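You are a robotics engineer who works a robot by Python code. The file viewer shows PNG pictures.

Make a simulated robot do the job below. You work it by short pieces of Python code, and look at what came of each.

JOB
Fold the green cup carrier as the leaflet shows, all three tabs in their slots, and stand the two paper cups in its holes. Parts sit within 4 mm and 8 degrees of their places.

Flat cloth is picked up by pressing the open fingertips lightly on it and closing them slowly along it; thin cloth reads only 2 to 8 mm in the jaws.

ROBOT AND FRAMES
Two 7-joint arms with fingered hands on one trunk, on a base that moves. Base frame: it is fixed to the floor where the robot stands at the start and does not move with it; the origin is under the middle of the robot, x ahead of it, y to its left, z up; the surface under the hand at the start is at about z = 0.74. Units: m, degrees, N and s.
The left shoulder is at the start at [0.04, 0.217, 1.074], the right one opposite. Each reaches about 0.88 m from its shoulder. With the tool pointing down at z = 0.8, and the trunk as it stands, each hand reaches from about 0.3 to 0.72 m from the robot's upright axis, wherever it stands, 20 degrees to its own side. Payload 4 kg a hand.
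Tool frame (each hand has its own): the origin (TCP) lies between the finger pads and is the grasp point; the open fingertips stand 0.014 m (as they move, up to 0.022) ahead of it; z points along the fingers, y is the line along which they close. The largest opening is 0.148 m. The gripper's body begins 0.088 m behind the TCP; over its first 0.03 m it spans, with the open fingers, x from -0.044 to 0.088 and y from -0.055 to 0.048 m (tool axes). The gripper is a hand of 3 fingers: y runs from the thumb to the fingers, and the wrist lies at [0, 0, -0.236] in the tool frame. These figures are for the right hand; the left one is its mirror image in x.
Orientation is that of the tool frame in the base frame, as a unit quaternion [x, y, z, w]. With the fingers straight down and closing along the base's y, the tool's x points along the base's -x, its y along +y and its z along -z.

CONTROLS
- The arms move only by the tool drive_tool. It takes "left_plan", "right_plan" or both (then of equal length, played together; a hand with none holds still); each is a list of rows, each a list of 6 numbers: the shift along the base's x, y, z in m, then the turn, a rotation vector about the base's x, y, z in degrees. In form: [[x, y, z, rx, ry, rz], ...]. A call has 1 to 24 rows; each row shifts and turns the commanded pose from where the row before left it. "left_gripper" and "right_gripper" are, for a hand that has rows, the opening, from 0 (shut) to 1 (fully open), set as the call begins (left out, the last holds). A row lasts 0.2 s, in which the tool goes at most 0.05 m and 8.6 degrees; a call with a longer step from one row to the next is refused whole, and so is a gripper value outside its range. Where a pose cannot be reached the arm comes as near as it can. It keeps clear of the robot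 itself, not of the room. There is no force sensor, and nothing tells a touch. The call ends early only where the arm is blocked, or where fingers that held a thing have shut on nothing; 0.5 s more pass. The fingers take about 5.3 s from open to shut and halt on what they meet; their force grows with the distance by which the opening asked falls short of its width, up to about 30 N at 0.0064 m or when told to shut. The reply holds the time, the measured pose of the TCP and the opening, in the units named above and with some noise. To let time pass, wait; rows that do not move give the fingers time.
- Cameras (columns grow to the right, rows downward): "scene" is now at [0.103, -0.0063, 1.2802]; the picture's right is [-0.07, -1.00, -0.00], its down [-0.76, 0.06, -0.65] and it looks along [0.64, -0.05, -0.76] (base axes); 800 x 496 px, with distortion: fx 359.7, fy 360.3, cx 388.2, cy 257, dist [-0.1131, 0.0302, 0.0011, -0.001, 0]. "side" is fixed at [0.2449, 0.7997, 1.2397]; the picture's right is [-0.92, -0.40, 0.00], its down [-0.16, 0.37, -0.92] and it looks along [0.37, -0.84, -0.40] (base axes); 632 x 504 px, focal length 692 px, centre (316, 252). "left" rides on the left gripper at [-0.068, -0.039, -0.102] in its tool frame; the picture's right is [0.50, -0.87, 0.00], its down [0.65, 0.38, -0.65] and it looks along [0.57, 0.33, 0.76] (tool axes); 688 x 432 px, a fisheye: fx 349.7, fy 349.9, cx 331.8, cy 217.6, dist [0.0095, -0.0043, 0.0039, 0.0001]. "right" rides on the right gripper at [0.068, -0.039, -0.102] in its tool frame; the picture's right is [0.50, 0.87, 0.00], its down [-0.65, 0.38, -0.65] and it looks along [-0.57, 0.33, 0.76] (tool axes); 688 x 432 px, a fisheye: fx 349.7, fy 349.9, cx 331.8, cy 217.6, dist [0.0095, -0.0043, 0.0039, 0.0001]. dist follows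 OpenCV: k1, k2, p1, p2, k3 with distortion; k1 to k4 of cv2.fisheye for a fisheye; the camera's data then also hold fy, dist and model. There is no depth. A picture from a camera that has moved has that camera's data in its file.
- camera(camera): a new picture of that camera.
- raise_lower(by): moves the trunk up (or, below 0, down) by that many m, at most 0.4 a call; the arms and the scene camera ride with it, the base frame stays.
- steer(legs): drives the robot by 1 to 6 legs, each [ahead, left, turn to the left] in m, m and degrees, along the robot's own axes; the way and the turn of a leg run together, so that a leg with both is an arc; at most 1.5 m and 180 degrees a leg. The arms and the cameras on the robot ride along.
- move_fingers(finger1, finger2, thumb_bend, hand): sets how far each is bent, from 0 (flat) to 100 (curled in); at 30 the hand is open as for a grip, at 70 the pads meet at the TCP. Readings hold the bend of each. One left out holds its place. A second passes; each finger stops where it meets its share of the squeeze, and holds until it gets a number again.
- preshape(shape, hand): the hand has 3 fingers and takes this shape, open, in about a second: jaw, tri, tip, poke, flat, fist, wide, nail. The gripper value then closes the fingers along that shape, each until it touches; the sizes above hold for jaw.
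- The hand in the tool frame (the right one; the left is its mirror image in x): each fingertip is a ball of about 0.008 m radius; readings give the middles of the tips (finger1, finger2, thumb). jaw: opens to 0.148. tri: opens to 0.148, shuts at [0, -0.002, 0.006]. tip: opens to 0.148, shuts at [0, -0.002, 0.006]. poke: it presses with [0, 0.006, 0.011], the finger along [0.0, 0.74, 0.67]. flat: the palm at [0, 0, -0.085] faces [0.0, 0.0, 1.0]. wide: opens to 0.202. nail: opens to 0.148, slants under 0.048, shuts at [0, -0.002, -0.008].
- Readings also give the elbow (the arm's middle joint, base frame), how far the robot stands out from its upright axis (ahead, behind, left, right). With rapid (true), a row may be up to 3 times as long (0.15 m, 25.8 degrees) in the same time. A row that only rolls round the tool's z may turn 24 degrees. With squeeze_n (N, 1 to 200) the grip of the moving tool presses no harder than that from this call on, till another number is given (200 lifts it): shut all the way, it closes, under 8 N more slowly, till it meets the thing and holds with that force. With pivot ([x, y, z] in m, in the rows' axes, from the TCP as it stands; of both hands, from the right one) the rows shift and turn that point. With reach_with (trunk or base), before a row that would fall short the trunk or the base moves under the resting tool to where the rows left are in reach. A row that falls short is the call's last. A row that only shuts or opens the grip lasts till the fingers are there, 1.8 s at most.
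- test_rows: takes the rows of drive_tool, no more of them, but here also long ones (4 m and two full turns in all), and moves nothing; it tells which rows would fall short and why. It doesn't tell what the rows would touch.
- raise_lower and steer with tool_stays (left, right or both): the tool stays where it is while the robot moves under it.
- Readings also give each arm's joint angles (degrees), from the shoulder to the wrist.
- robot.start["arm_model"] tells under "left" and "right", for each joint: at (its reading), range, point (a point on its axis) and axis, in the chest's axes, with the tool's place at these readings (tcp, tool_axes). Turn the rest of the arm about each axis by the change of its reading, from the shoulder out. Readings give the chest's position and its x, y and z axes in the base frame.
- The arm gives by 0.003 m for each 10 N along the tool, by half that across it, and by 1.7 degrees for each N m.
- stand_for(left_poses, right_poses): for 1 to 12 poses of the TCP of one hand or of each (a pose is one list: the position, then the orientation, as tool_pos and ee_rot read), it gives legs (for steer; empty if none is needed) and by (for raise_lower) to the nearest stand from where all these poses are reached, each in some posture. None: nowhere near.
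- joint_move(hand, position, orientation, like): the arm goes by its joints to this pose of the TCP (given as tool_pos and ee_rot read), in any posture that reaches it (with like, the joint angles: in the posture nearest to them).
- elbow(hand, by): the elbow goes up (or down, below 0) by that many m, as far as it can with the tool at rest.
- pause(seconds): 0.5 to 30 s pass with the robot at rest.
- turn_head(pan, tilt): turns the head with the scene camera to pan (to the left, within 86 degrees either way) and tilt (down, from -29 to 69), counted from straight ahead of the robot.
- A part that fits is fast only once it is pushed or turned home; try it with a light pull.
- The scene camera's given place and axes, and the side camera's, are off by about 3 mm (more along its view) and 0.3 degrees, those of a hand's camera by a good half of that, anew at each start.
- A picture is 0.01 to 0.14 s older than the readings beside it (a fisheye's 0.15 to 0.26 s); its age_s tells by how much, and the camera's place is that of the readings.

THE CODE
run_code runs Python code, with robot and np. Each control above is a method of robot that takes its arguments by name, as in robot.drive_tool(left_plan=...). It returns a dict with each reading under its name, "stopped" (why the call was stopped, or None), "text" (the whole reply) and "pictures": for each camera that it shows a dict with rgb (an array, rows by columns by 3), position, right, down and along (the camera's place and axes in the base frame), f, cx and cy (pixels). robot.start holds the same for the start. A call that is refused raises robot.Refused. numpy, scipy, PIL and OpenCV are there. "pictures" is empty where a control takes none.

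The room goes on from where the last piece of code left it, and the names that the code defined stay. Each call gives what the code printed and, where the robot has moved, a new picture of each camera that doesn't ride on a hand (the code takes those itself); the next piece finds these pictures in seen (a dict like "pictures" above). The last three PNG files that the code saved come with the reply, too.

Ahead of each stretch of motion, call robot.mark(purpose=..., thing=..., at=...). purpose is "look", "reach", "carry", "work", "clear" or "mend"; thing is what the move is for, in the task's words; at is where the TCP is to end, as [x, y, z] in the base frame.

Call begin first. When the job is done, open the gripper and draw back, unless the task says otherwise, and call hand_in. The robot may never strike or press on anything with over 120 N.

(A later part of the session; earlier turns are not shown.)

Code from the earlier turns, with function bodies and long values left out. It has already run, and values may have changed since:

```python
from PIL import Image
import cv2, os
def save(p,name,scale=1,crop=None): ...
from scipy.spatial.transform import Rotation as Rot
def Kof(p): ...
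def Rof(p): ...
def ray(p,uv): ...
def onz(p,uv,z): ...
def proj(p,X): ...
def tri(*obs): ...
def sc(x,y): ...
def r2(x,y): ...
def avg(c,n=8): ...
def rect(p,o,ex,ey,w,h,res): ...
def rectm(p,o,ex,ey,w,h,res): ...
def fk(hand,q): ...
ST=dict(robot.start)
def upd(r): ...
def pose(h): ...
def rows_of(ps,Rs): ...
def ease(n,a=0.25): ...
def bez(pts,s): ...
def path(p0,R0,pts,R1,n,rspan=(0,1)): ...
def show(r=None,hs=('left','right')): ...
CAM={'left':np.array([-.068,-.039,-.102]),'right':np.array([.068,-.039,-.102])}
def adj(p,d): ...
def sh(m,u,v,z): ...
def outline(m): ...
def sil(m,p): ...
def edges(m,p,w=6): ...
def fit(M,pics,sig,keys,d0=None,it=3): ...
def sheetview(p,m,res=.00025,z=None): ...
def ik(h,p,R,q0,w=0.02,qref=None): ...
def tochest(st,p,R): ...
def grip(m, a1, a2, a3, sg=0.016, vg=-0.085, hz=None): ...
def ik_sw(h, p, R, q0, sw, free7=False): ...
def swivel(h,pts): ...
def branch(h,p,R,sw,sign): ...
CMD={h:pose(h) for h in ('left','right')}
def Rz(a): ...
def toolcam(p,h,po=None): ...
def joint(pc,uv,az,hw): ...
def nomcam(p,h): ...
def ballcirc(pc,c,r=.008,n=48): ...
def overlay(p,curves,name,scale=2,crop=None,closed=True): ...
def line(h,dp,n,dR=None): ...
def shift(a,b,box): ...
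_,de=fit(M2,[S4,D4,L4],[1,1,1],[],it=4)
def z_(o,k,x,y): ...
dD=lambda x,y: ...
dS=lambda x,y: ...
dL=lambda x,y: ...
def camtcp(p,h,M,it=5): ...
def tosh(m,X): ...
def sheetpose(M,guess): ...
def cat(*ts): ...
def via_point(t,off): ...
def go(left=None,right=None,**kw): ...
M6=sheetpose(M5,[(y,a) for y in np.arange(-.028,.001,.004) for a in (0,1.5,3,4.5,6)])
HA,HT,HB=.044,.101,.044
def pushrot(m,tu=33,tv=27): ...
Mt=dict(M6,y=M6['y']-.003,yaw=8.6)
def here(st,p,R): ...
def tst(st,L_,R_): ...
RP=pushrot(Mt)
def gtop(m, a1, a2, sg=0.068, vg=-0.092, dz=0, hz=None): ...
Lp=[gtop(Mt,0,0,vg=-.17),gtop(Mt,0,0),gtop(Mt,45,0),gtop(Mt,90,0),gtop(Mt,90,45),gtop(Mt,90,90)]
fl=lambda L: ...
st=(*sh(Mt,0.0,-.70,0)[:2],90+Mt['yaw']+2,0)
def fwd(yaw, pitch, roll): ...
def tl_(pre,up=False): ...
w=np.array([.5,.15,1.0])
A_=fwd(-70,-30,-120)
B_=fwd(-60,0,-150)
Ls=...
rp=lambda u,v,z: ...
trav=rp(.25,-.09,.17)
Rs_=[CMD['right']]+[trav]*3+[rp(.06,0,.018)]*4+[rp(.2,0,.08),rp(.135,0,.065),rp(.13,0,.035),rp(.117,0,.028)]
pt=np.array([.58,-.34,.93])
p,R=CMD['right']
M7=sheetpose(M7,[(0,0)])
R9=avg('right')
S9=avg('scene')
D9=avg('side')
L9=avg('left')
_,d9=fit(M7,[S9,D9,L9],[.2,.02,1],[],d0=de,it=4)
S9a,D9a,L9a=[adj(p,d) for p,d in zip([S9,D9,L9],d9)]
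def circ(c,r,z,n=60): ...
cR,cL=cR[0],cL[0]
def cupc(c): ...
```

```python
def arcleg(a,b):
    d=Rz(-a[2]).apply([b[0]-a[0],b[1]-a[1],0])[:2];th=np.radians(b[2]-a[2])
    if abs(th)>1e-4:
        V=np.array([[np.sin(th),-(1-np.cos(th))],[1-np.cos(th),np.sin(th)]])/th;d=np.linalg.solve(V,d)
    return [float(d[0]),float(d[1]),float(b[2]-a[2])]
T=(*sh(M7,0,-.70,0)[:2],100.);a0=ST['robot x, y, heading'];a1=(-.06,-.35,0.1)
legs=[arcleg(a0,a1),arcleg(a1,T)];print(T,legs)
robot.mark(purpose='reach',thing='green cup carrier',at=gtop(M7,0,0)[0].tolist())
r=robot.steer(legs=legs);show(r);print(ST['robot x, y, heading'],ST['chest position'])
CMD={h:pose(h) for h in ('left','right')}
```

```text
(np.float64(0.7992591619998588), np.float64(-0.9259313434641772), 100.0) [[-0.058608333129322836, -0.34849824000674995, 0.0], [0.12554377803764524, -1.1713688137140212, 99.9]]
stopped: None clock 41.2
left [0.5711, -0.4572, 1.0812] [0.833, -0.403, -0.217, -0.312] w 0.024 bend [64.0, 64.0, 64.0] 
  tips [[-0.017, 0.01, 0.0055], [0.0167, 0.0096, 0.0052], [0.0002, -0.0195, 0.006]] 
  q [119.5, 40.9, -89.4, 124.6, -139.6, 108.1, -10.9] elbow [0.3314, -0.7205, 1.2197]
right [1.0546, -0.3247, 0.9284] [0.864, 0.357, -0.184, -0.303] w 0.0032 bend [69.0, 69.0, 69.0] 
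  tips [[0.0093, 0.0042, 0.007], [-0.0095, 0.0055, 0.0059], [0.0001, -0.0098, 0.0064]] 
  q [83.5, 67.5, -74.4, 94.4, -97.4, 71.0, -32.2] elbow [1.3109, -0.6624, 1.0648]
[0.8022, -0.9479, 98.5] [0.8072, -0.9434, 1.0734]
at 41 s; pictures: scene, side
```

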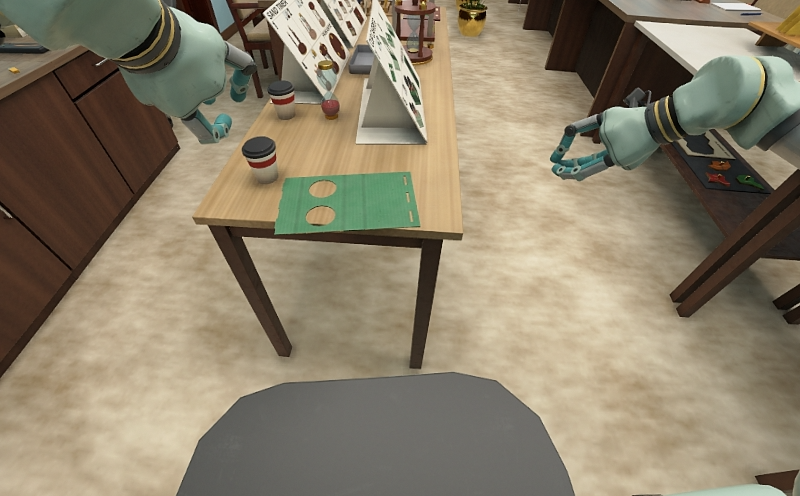

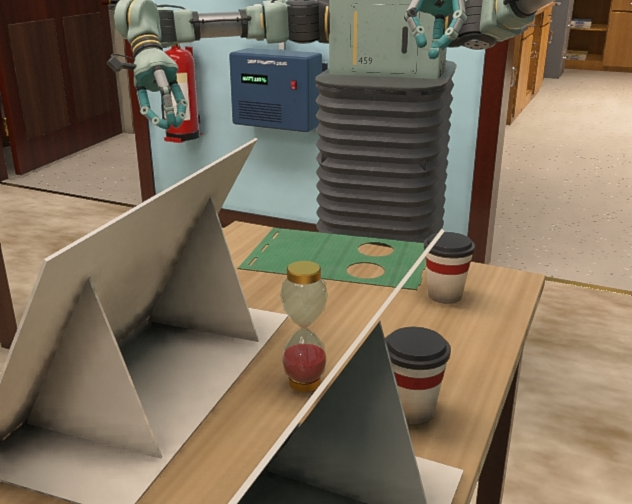

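```python
S10=avg('scene');R10=avg('right');L10=avg('left')
M8,d10=fit(M7,[S10,R10,L10],[.25,.5,.5],['x','y','yaw','z'],d0=[d9[0],[.8,1.3,3.4,.05,-.05,-.03],[2,1.8,-2.8,.15,-.1,.1]],it=4)
print(M7)
RP=pushrot(M8)
s=[CMD['right']]+[(sh(M8,*x),RP) for x in [(.06,-.01,.018),(.16,-.01,.04),(.2,-.01,.08),(.135,0,.065),(.13,0,.035),(.117,0,.028),(.1,0,.07)]]
print(robot.test_rows(right_plan=rows_of(*zip(*s)))['text'])
save(L10,'l.png',2);save(R10,'r.png',2)
st=(*ST['robot x, y, heading'],0);q0=np.array(ST['left_joint angles'])
for vg,dz in [(-.15,0),(-.16,.03)]:
  for sw in (45,60):
    qa=branch('left',*tochest(st,*gtop(M8,0,0,vg=vg,dz=dz)),sw,-1);print('neg',qa.round())
    print(np.array([tosh(M8,Rz(st[2]).apply(fk('left',q0+(qa-q0)*s)[0])+ST['chest position']) for s in np.linspace(0,1,13)]).round(2).tolist())
```

```text
[140, 153, 155] rms 0.9261095771728222
{'x': (0.6955, 0.0009), 'y': (-0.2293, 0.0008), 'yaw': (8.606, 0.0746), 'z': (0.7394, 0.0009)}
[[ 2.7887  1.6699  1.3993 -0.2011 -0.0995 -0.0897]
 [-0.5808  2.2195  3.2884  0.133   0.0011  0.1547]
 [ 1.3374 -0.3977 -2.7207  0.2397 -0.0845  0.0414]]
{'x': np.float64(0.6949186141469516), 'y': np.float64(-0.2337514173801025), 'yaw': np.float64(8.57233592023914), 'z': np.float64(0.7405107117279514), 't': np.float64(0.0024369750095759955), 'W': np.float64(0.19013687654305186), 'Lb': np.float64(0.11640857128408266), 'La': 0.045, 'Lt': 0.1, 'Lw': np.float64(0.04367690553302548), 'tab': np.float64(0.0026539524646925793), 'r': np.float64(0.03208047768639669), 'hv': np.float64(0.04611999010635764)}
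every row is in reach
right fingertips at the last pose, as now bent (base frame): [[0.798, -0.206, 0.801], [0.786, -0.22, 0.803], [0.784, -0.205, 0.812]]
neg [ 20.  23. -57. 101. -40. -67. 105.]
[[-0.16, -0.21, 0.35], [-0.1, -0.21, 0.3], [-0.04, -0.22, 0.27], [0.02, -0.24, 0.25], [0.06, -0.26, 0.24], [0.1, -0.27, 0.25], [0.11, -0.26, 0.26], [0.11, -0.24, 0.26], [0.09, -0.2, 0.26], [0.06, -0.17, 0.22], [0.01, -0.14, 0.17], [-0.05, -0.13, 0.09], [-0.11, -0.15, 0.0]]
neg [ 30.  27. -73. 101. -32. -80. 117.]
[[-0.16, -0.21, 0.35], [-0.1, -0.21, 0.3], [-0.04, -0.22, 0.26], [0.01, -0.24, 0.24], [0.05, -0.26, 0.24], [0.09, -0.26, 0.24], [0.1, -0.25, 0.25], [0.1, -0.23, 0.25], [0.08, -0.2, 0.24], [0.05, -0.16, 0.21], [0.0, -0.14, 0.15], [-0.05, -0.13, 0.08], [-0.11, -0.15, 0.0]]
neg [ 20.  24. -57. 108. -35. -71. 100.]
[[-0.16, -0.21, 0.35], [-0.1, -0.22, 0.3], [-0.04, -0.23, 0.27], [0.02, -0.26, 0.25], [0.07, -0.28, 0.25], [0.1, -0.29, 0.26], [0.11, -0.29, 0.27], [0.11, -0.26, 0.29], [0.09, -0.23, 0.28], [0.05, -0.19, 0.25], [0.01, -0.16, 0.2], [-0.05, -0.15, 0.12], [-0.11, -0.16, 0.03]]
neg [ 31.  29. -73. 108. -27. -85. 114.]
[[-0.16, -0.21, 0.35], [-0.1, -0.22, 0.3], [-0.04, -0.23, 0.26], [0.01, -0.26, 0.24], [0.06, -0.28, 0.24], [0.09, -0.28, 0.25], [0.1, -0.28, 0.27], [0.1, -0.25, 0.28], [0.08, -0.22, 0.27], [0.05, -0.18, 0.24], [0.0, -0.15, 0.18], [-0.05, -0.14, 0.11], [-0.11, -0.16, 0.03]]
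at 41 s; pictures: scene, side, l.png, r.png
```

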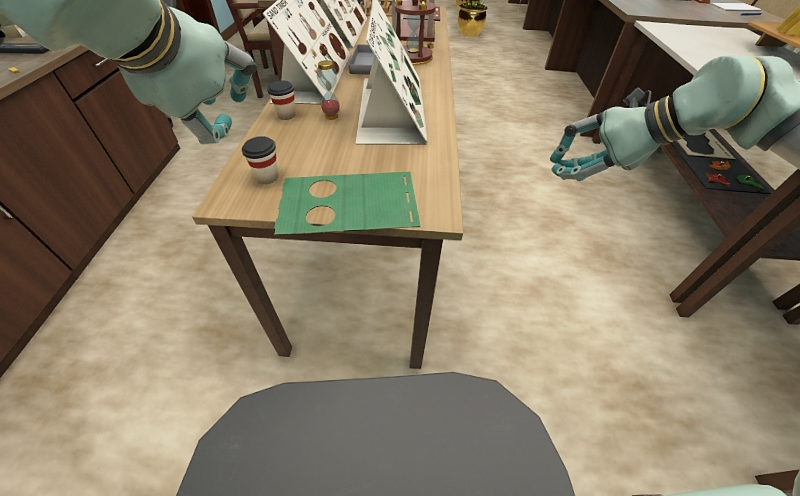

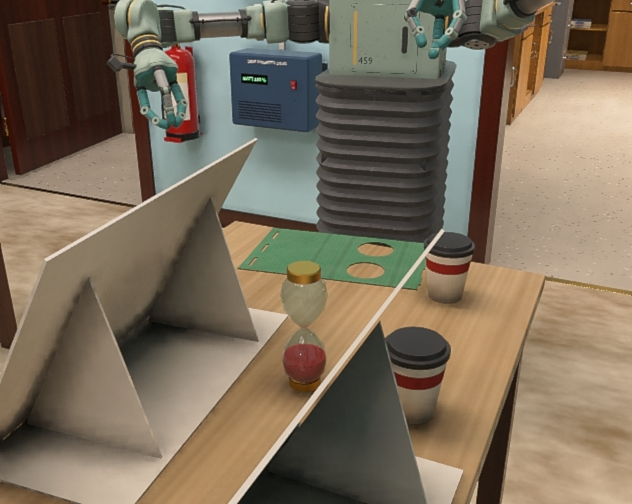

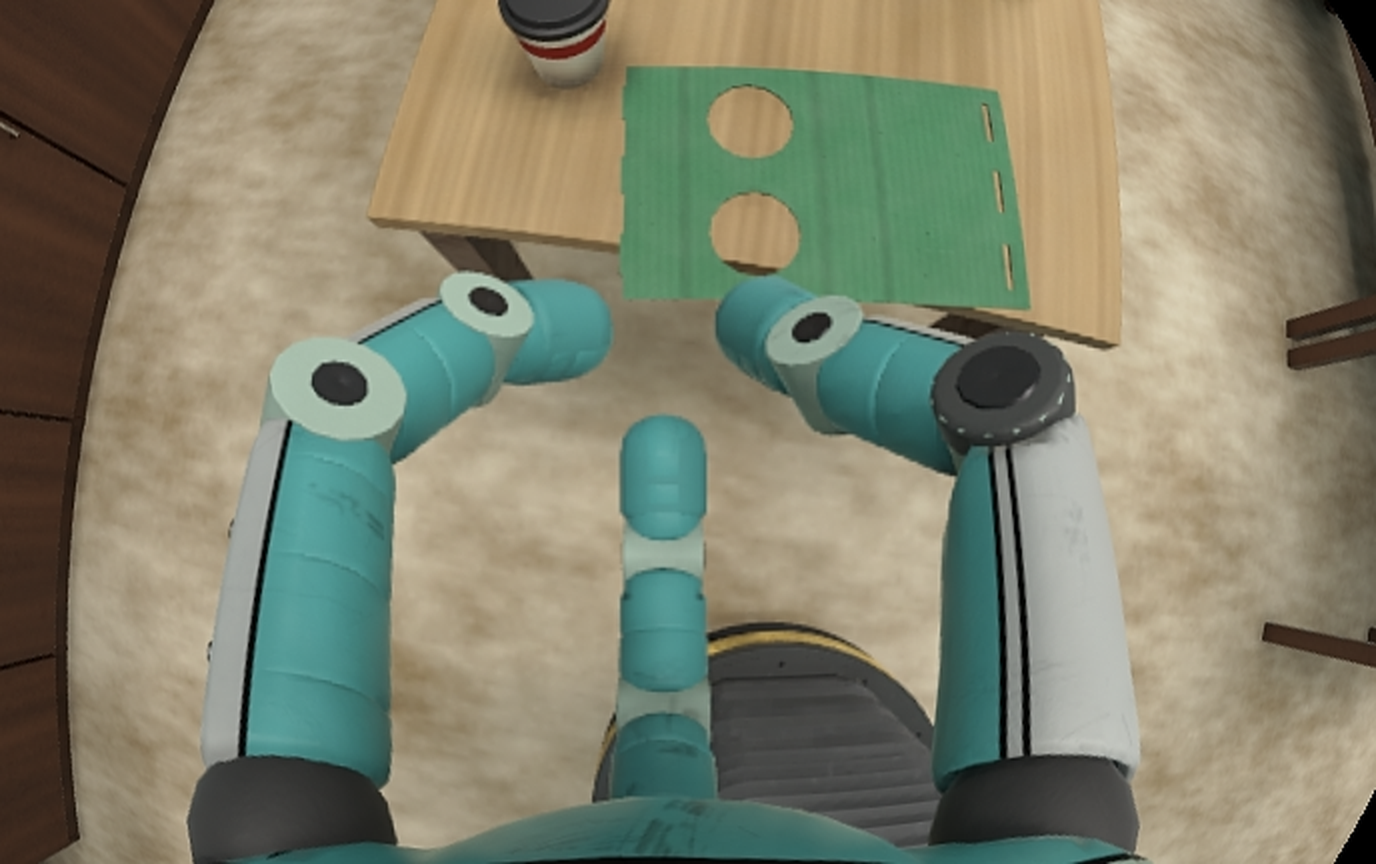

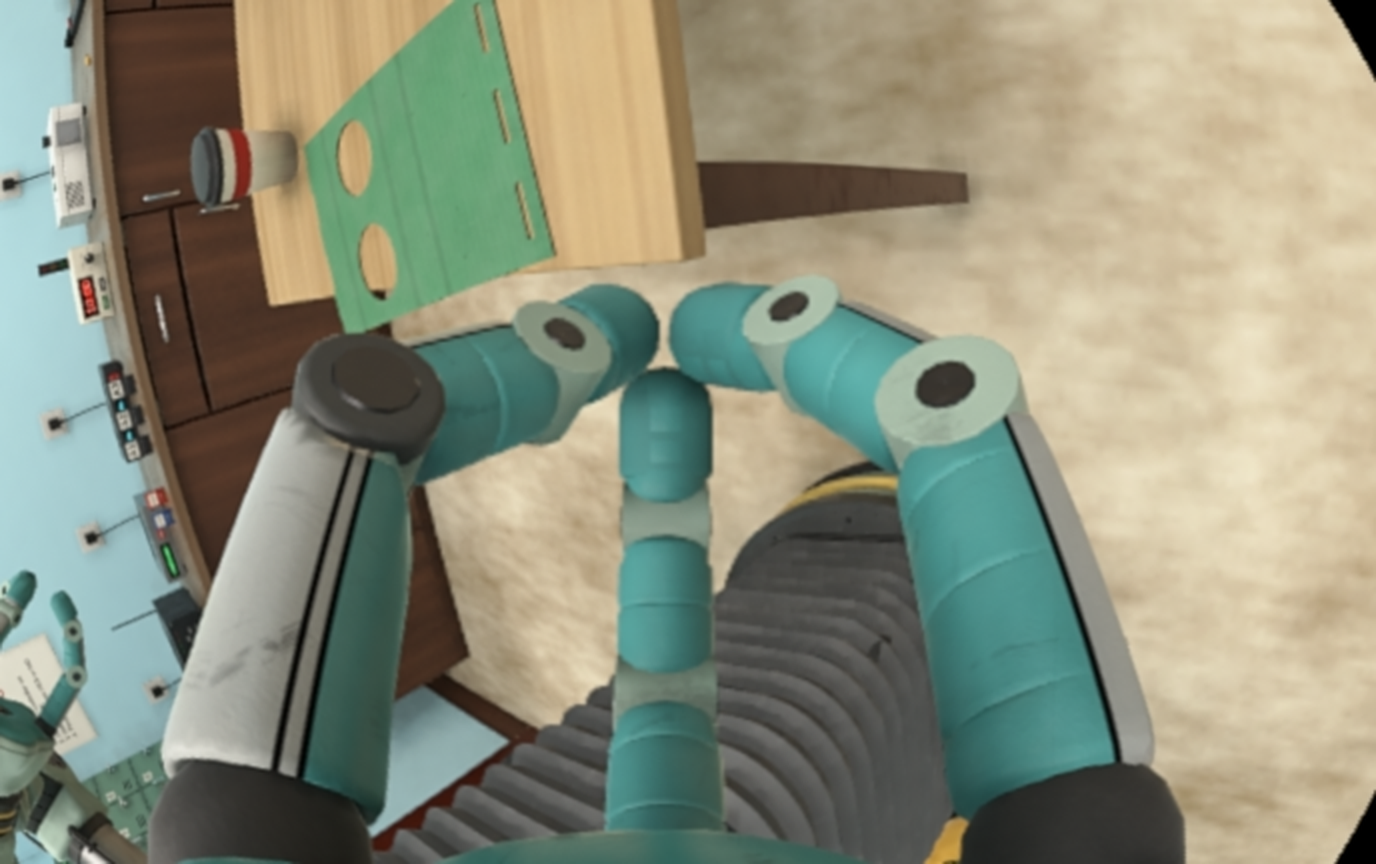

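```python
p,R=gtop(M8,0,0,vg=-.16,dz=.03)
robot.mark(purpose='reach',thing='green cup carrier',at=gtop(M8,0,0)[0].tolist())
try:
    r=robot.joint_move(hand='left',position=p.tolist(),orientation=R.as_quat().tolist(),like=[20,24,-57,108,-35,-71,100]);show(r,['left']);CMD['left']=(p,R)
    L11=avg('left');save(L11,'l.png',2)
except robot.Refused as e: print('refused',e)
```

```text
stopped: None clock 46.7
left [0.6093, -0.404, 0.7728] [-0.051, 0.705, 0.706, -0.053] w 0.0241 bend [64.0, 64.0, 64.0] 
  tips [[-0.017, 0.01, 0.0055], [0.0167, 0.0096, 0.0052], [0.0002, -0.0195, 0.006]] 
  q [25.2, 27.2, -63.9, 109.1, -31.8, -76.9, 106.1] elbow [0.4201, -0.8071, 0.7734]
at 47 s; pictures: scene, side, l.png
```

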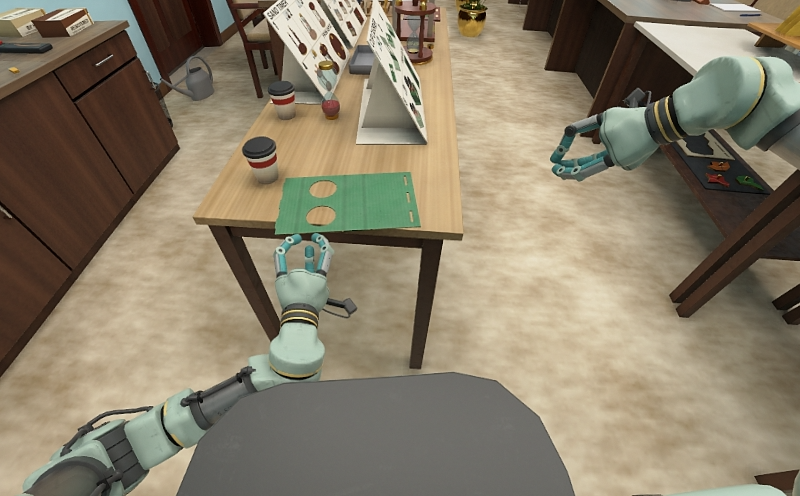

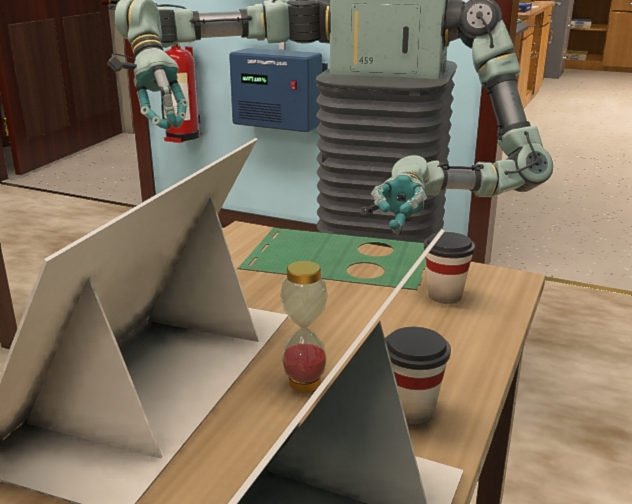

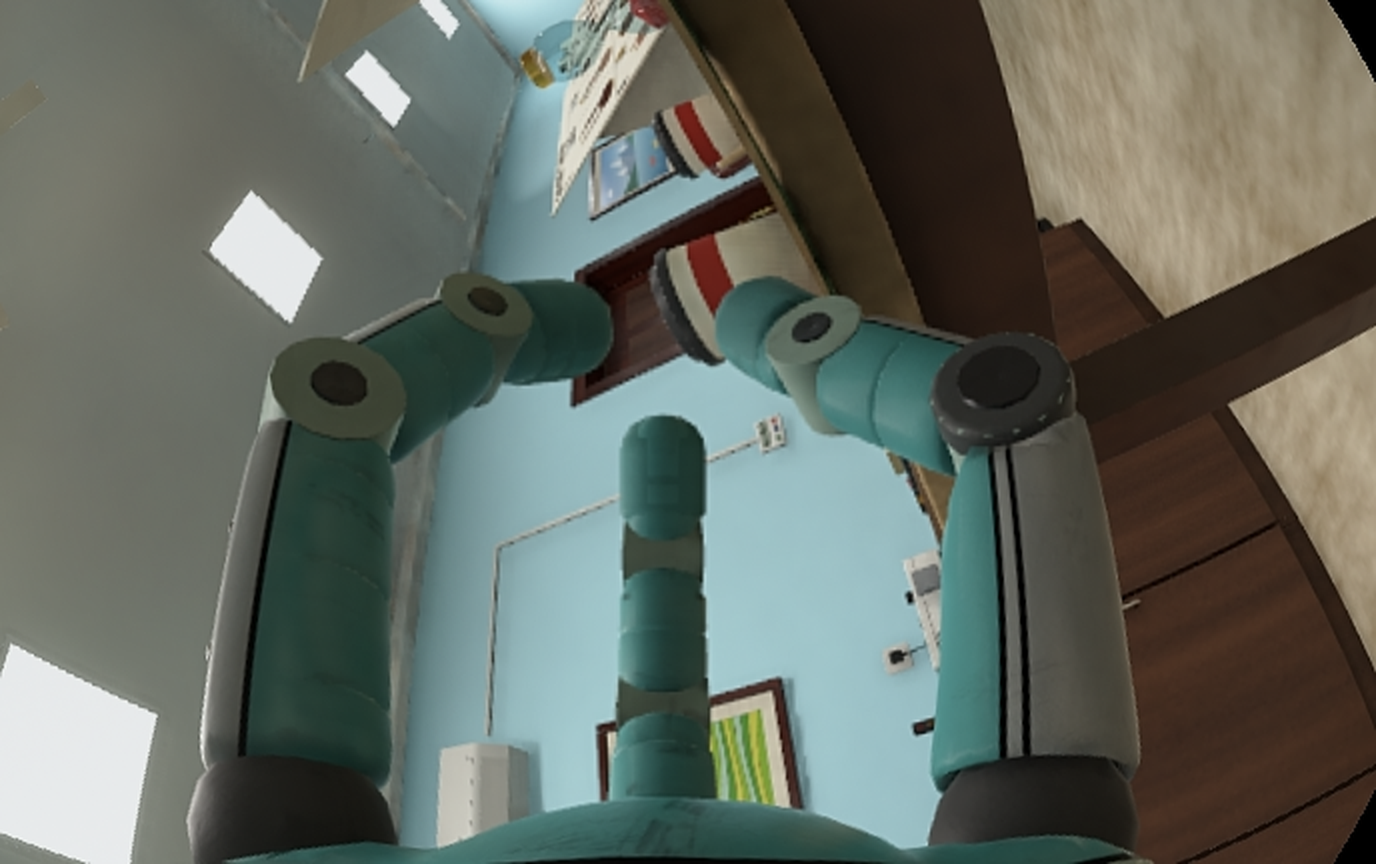

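```python
def gtop(m,a1,a2,sg=.066,vg=-.092,dz=0,hz=None):
    hz=m['t']/2 if hz is None else hz
    A=np.radians(np.cumsum([a1,a2]));e=np.c_[-np.cos(A),np.sin(A)];n=np.array([np.sin(A[1]),np.cos(A[1])])
    q=np.array([.0005,hz])+HA*e[0]+sg*e[1]+(m['t']/2-hz+.003)*n
    R=Rz(m['yaw'])*Rot.from_rotvec([0,A[1],0])*Rot.from_matrix(np.array([[-1,0,0],[0,0,1],[0,1,0]]).T)
    return sh(m,q[0],vg,q[1]+dz),R
Ls=[CMD['left'],gtop(M8,0,0,vg=-.115)]+[gtop(M8,*a) for a in [(0,0),(30,0),(60,0),(90,0),(100,0),(90,30),(90,60),(90,90),(90,100),(90,90),(90,90)]]+[gtop(M8,90,90,vg=-.04),gtop(M8,90,90,vg=-.12)]
Rs_=[CMD['right']]+[(sh(M8,*x),RP) for x in [(.06,-.01,.03)]+[(.06,-.01,.018)]*6+[(.16,-.01,.04),(.2,-.01,.08),(.135,0,.065),(.13,0,.035),(.117,0,.028),(.16,0,.06),(.16,0,.06)]]
tt=robot.test_rows(left_plan=rows_of(*zip(*Ls)),right_plan=rows_of(*zip(*Rs_)))['text'];print(tt)
def handpts(h,p,R,r=.0105):
    out=[]
    for az in (30,150,270):
        e=np.array([np.cos(np.radians(az)),np.sin(np.radians(az)),0]);Z=np.array([0,0,1.])
        J=[e*r+Z*.006,e*(r+.0145)-Z*.010,e*(.043+(r-.0095)*.7)-Z*.04,e*.037-Z*.088]
        for a,b in zip(J[:-1],J[1:]): out+=[a+(b-a)*s for s in np.linspace(0,1,5)]
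    return p+R.apply(out)
hp=tosh(M8,handpts('right',sh(M8,0,0,0),RP));print(hp[[0,4,9,14,15,19,24,29,30,34,39,44]],Rz(-M8['yaw']).apply(RP.apply(CAM['right'])))
if tt.startswith('every'):
    pl,Rl=gtop(M8,0,0,vg=-.115);pr=sh(M8,.065,-.015,.0024+.008-hp[:,2].min()+.008)
    robot.mark(purpose='reach',thing='green cup carrier',at=gtop(M8,0,0)[0].tolist())
    r=go(path(*CMD['left'],[gtop(M8,0,0,vg=-.145)[0],pl],Rl,13),path(*CMD['right'],[pr+[.02,0,.08],pr],RP,13),left_gripper=.25)
    L12=avg('left');R12=avg('right');S12=avg('scene');D12=avg('side');save(L12,'l.png',2);save(R12,'r.png',2)
```

```text
every row is in reach
left fingertips at the last pose, as now bent (base frame): [[0.762, -0.335, 0.772], [0.795, -0.329, 0.772], [0.778, -0.332, 0.802]]
right fingertips at the last pose, as now bent (base frame): [[0.857, -0.198, 0.791], [0.845, -0.211, 0.793], [0.843, -0.196, 0.802]]
[[ 0.0063  0.0054 -0.0088]
 [ 0.0267  0.0018 -0.0029]
 [ 0.0576 -0.0071  0.0118]
 [ 0.0751 -0.0306  0.0504]
 [-0.0075 -0.0064 -0.007 ]
 [-0.0061 -0.0262  0.0014]
 [ 0.0003 -0.056   0.0193]
 [ 0.0265 -0.072   0.0568]
 [-0.0075  0.0092  0.0024]
 [-0.0061  0.0108  0.0239]
 [ 0.0003  0.0087  0.0586]
 [ 0.0265 -0.0172  0.0901]] [0.0839 0.0215 0.0951]
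stopped: None clock 49.8
left [0.6044, -0.3599, 0.7444] [-0.051, 0.705, 0.706, -0.053] w 0.0367 bend [60.0, 60.0, 60.0] 
  tips [[-0.0234, 0.0136, 0.0057], [0.0233, 0.0128, 0.0063], [0.0005, -0.0253, 0.0066]] 
  q [29.2, 24.5, -65.1, 96.4, -35.6, -70.5, 111.8] elbow [0.4339, -0.7818, 0.7808]
right [0.7608, -0.2334, 0.7676] [0.858, 0.372, -0.189, -0.301] w 0.0032 bend [69.0, 69.0, 69.0] 
  tips [[0.0093, 0.0042, 0.007], [-0.0095, 0.0055, 0.0059], [0.0001, -0.0098, 0.0064]] 
  q [72.3, 23.4, -78.8, 64.8, -114.3, 52.6, -14.5] elbow [1.081, -0.5303, 0.9723]
  err left [-0.1 -0.6  0.7] [ 0.07  0.17 -0.18]
  err right [-1.2  1.   0.9] [-0.05  0.   -0.  ]
at 50 s; pictures: scene, side, l.png, r.png
```

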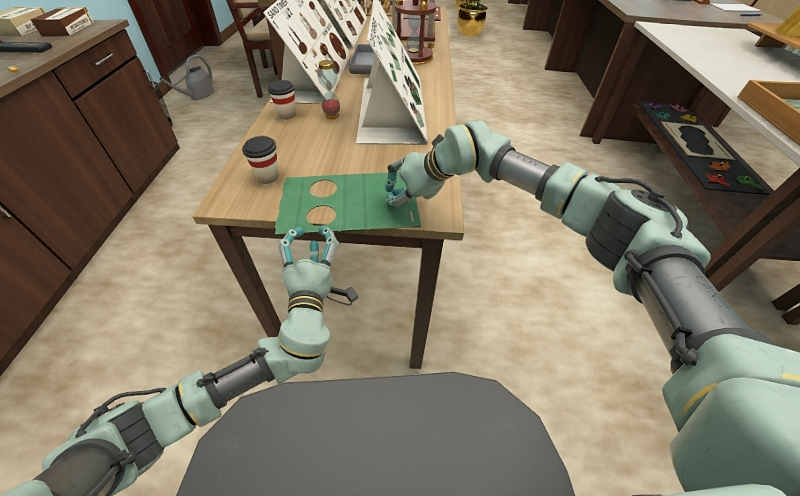

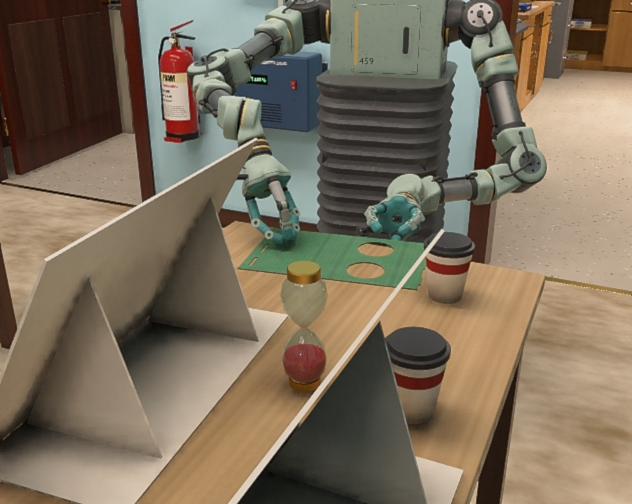

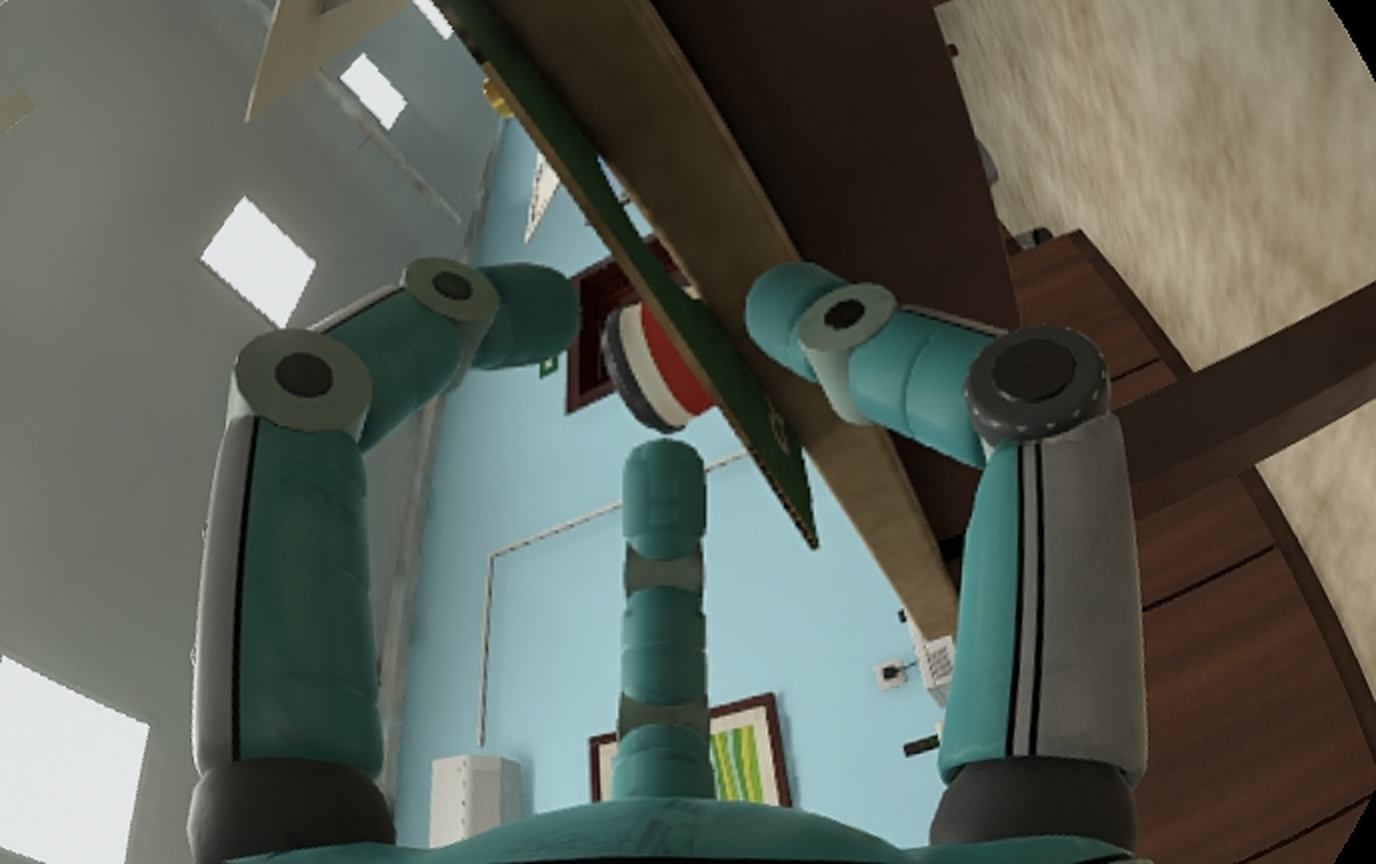

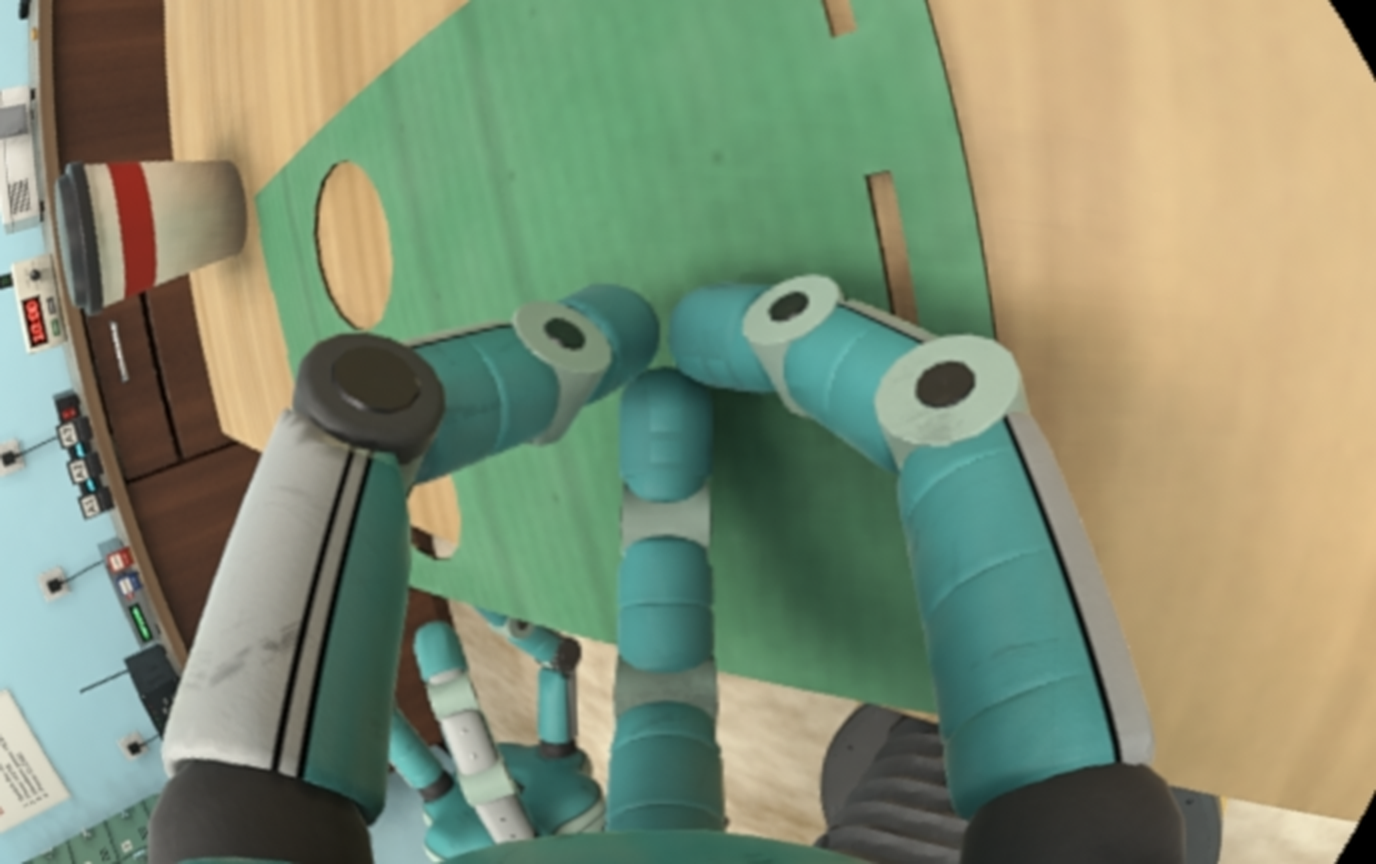

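```python
dR0=np.array([.5,1.5,3.4,.07,-.04,0]);dL0=np.array([1.8,1.,-2.8,.18,-.1,.08])
_,d12=fit(M8,[S12,D12,R12],[.5,1,1],[],d0=[d10[0],d9[1],dR0],it=5)
S12a,D12a,R12a=[adj(p,d) for p,d in zip([S12,D12,R12],d12)]
def wtips(h): p,R=pose(h);return p+R.apply(ST[h+'_fingertips'])
tp=np.vstack([wtips('left'),wtips('right')]);print(tosh(M8,tp))
def seg(a,b,n=20): return np.linspace(a,b,n)
def multi(names,out):
    ims=[Image.open(n).copy() for n in names];W=sum(i.width for i in ims);H=max(i.height for i in ims);o=Image.new('RGB',(W,H));x=0
    for i in ims: o.paste(i,(x,0));x+=i.width
    for n in names: os.remove(n)
    o.save(out)
overlay(S12,[ballcirc(S12a,c) for c in tp],'a.png',10,(270,195,350,275))
overlay(D12,[ballcirc(D12a,c) for c in tp],'b.png',10,(350,190,430,270))
multi(['a.png','b.png'],'sd.png')
overlay(R12,[ballcirc(R12a,c) for c in tp],'r.png',4,(180,120,420,400))
L12a=adj(L12,dL0)
cv=[seg(sh(M8,-.1887,-.095,z),sh(M8,0,-.095,z)) for z in (0,.0024)]+[circ(sh(M8,-.095,-.046,0),.0321,M8['z'])]
overlay(L12,[proj(L12a,c) for c in cv]+[ballcirc(L12a,c) for c in tp[:3]],'l.png',4,(200,0,480,300),False)
```

```text
[117, 115, 88] rms 0.8220137090338714
{}
[[ 3.3696  2.4752  2.0385 -0.1079 -0.0938 -0.145 ]
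 [-3.8613  3.3108 -5.5748 -0.0514  0.1409 -0.0687]
 [-1.0762 -0.9793  2.6317  0.0192  0.0309  0.0389]]
[[-0.0862 -0.1099  0.0185]
 [-0.1329 -0.1092  0.0178]
 [-0.1102 -0.1089 -0.0203]
 [ 0.0694 -0.0073  0.0192]
 [ 0.0563 -0.0207  0.0211]
 [ 0.0566 -0.0049  0.0298]]
at 50 s; pictures: sd.png, r.png, l.png
```

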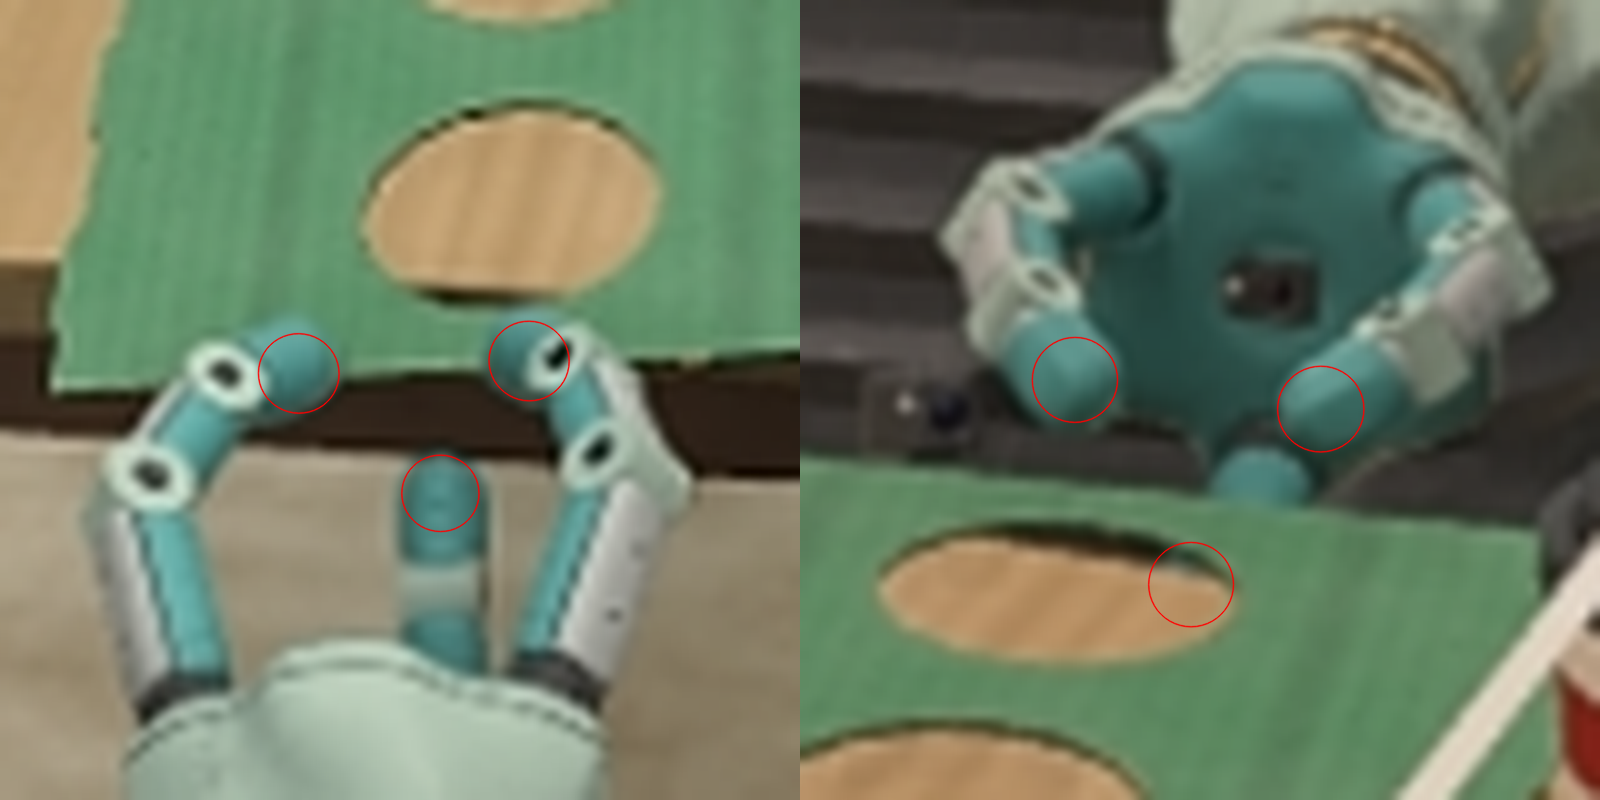

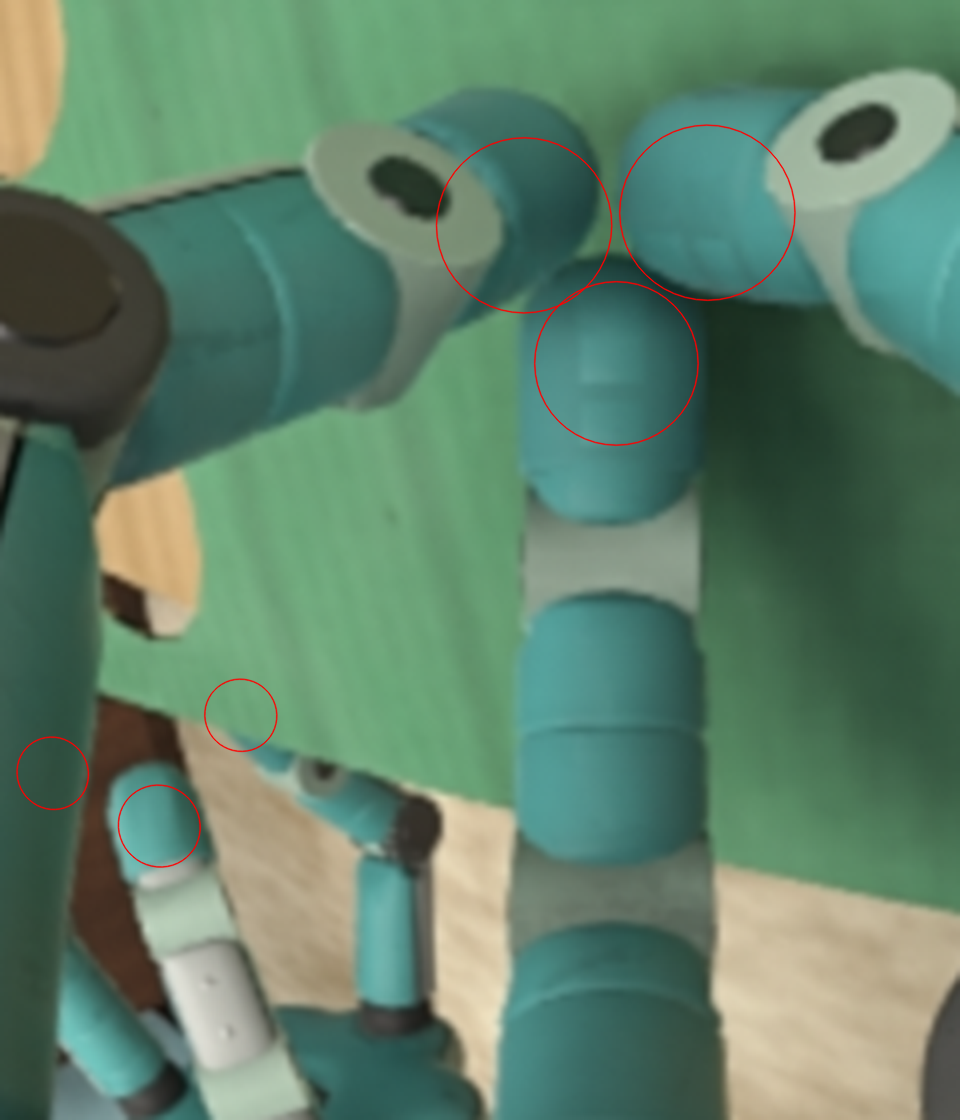

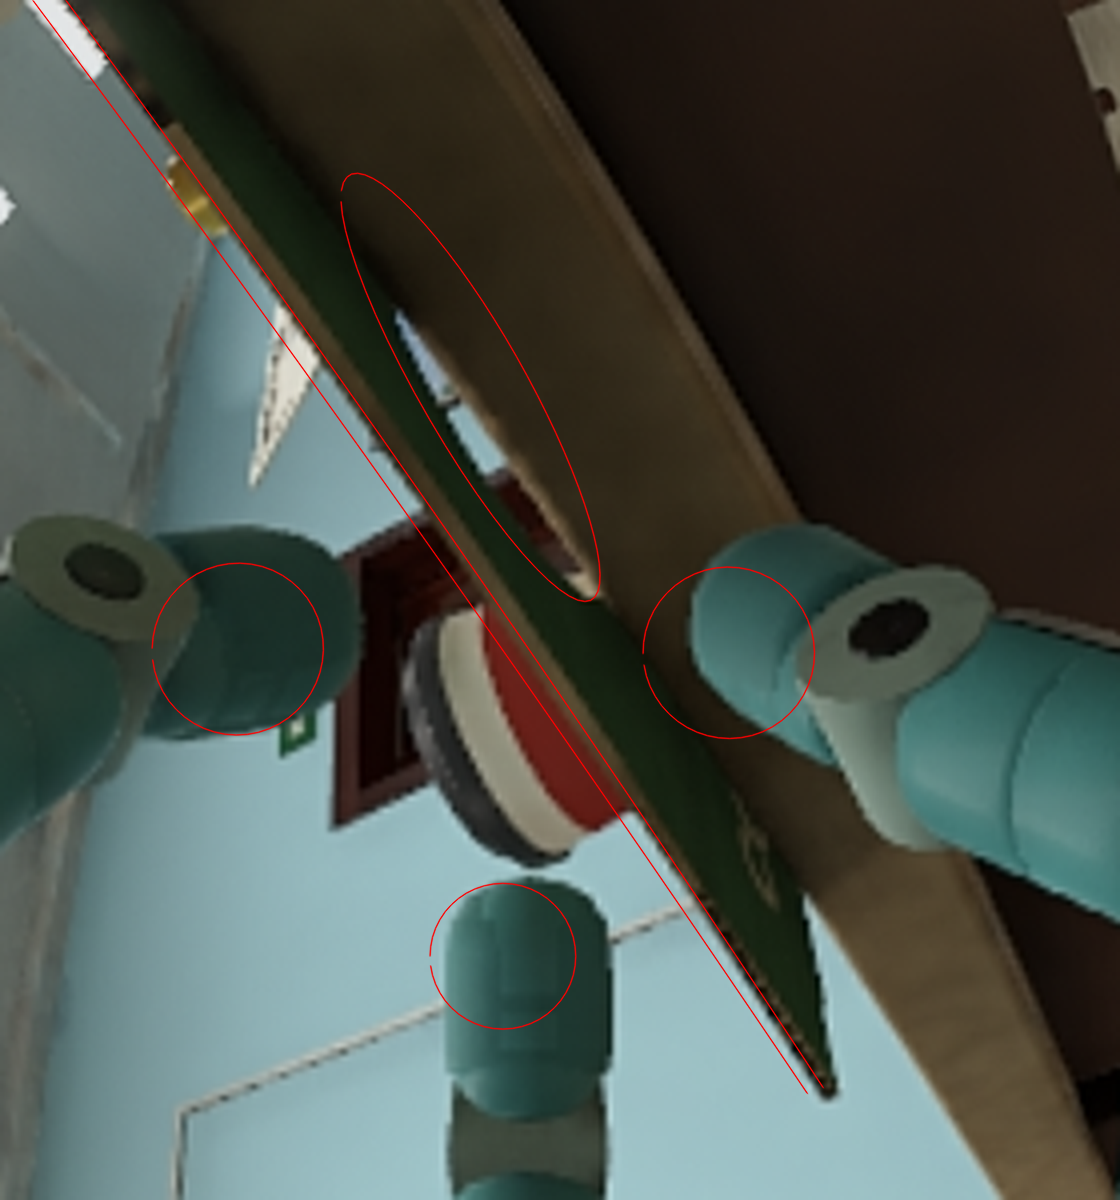

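```python
pl,Rl=gtop(M8,0,0);pl=pl+[0,.0004,-.0006]
robot.mark(purpose='reach',thing='green cup carrier',at=pl.tolist())
r=go(path(*CMD['left'],[pl],Rl,5),line('right',(0,0,-.012),5))
r=go(left=line('left',(0,0,0),1),left_gripper=0)
def snap():
    return {c:avg(c,4) for c in ('scene','side','left','right')}
Q=snap();save(Q['left'],'l.png',2);save(Q['right'],'r.png',2);Q0=Q
print(tosh(M8,np.vstack([wtips('left'),wtips('right')])),(pose('right')[0]-CMD['right'][0])*1e3)
```

```text
stopped: None clock 51.3
left [0.5999, -0.3372, 0.7435] [-0.051, 0.705, 0.706, -0.053] w 0.0367 bend [60.0, 60.0, 60.0] 
  tips [[-0.0234, 0.0136, 0.0057], [0.0233, 0.0128, 0.0063], [0.0005, -0.0253, 0.0066]] 
  q [31.5, 23.2, -64.6, 91.8, -35.9, -67.4, 112.3] elbow [0.4378, -0.7686, 0.7855]
right [0.7597, -0.2325, 0.7579] [0.857, 0.371, -0.189, -0.303] w 0.004 bend [70.0, 69.0, 69.0] 
  tips [[0.0081, 0.0031, 0.0053], [-0.0083, 0.0039, 0.0057], [0.0001, -0.0098, 0.0064]] 
  q [71.2, 22.8, -78.7, 63.5, -114.0, 51.5, -15.3] elbow [1.0767, -0.5291, 0.9669]
  err left [-1.1 -1.   0.4] [ 0.07  0.17 -0.18]
  err right [-2.3  1.9  3.2] [ 0.16  0.14 -0.1 ]
stopped: None clock 53.8
left [0.5996, -0.3369, 0.7435] [-0.051, 0.705, 0.706, -0.053] w 0.0032 bend [71.0, 71.0, 70.0] 
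  tips [[-0.0052, 0.0048, 0.0045], [0.0046, 0.0054, 0.0046], [0.0001, -0.0063, 0.0048]] 
  q [31.5, 23.2, -64.6, 91.7, -35.8, -67.4, 112.2] elbow [0.4378, -0.7686, 0.7855]
  err left [-1.4 -0.7  0.4] [ 0.07  0.17 -0.18]
[[-0.1057 -0.0876  0.0089]
 [-0.1155 -0.0875  0.0095]
 [-0.111  -0.0873 -0.0022]
 [ 0.0684 -0.0078  0.0113]
 [ 0.0559 -0.0199  0.0117]
 [ 0.0558 -0.0037  0.0214]] [-2.223   1.9611  4.424 ]
at 54 s; pictures: scene, side, l.png, r.png
```

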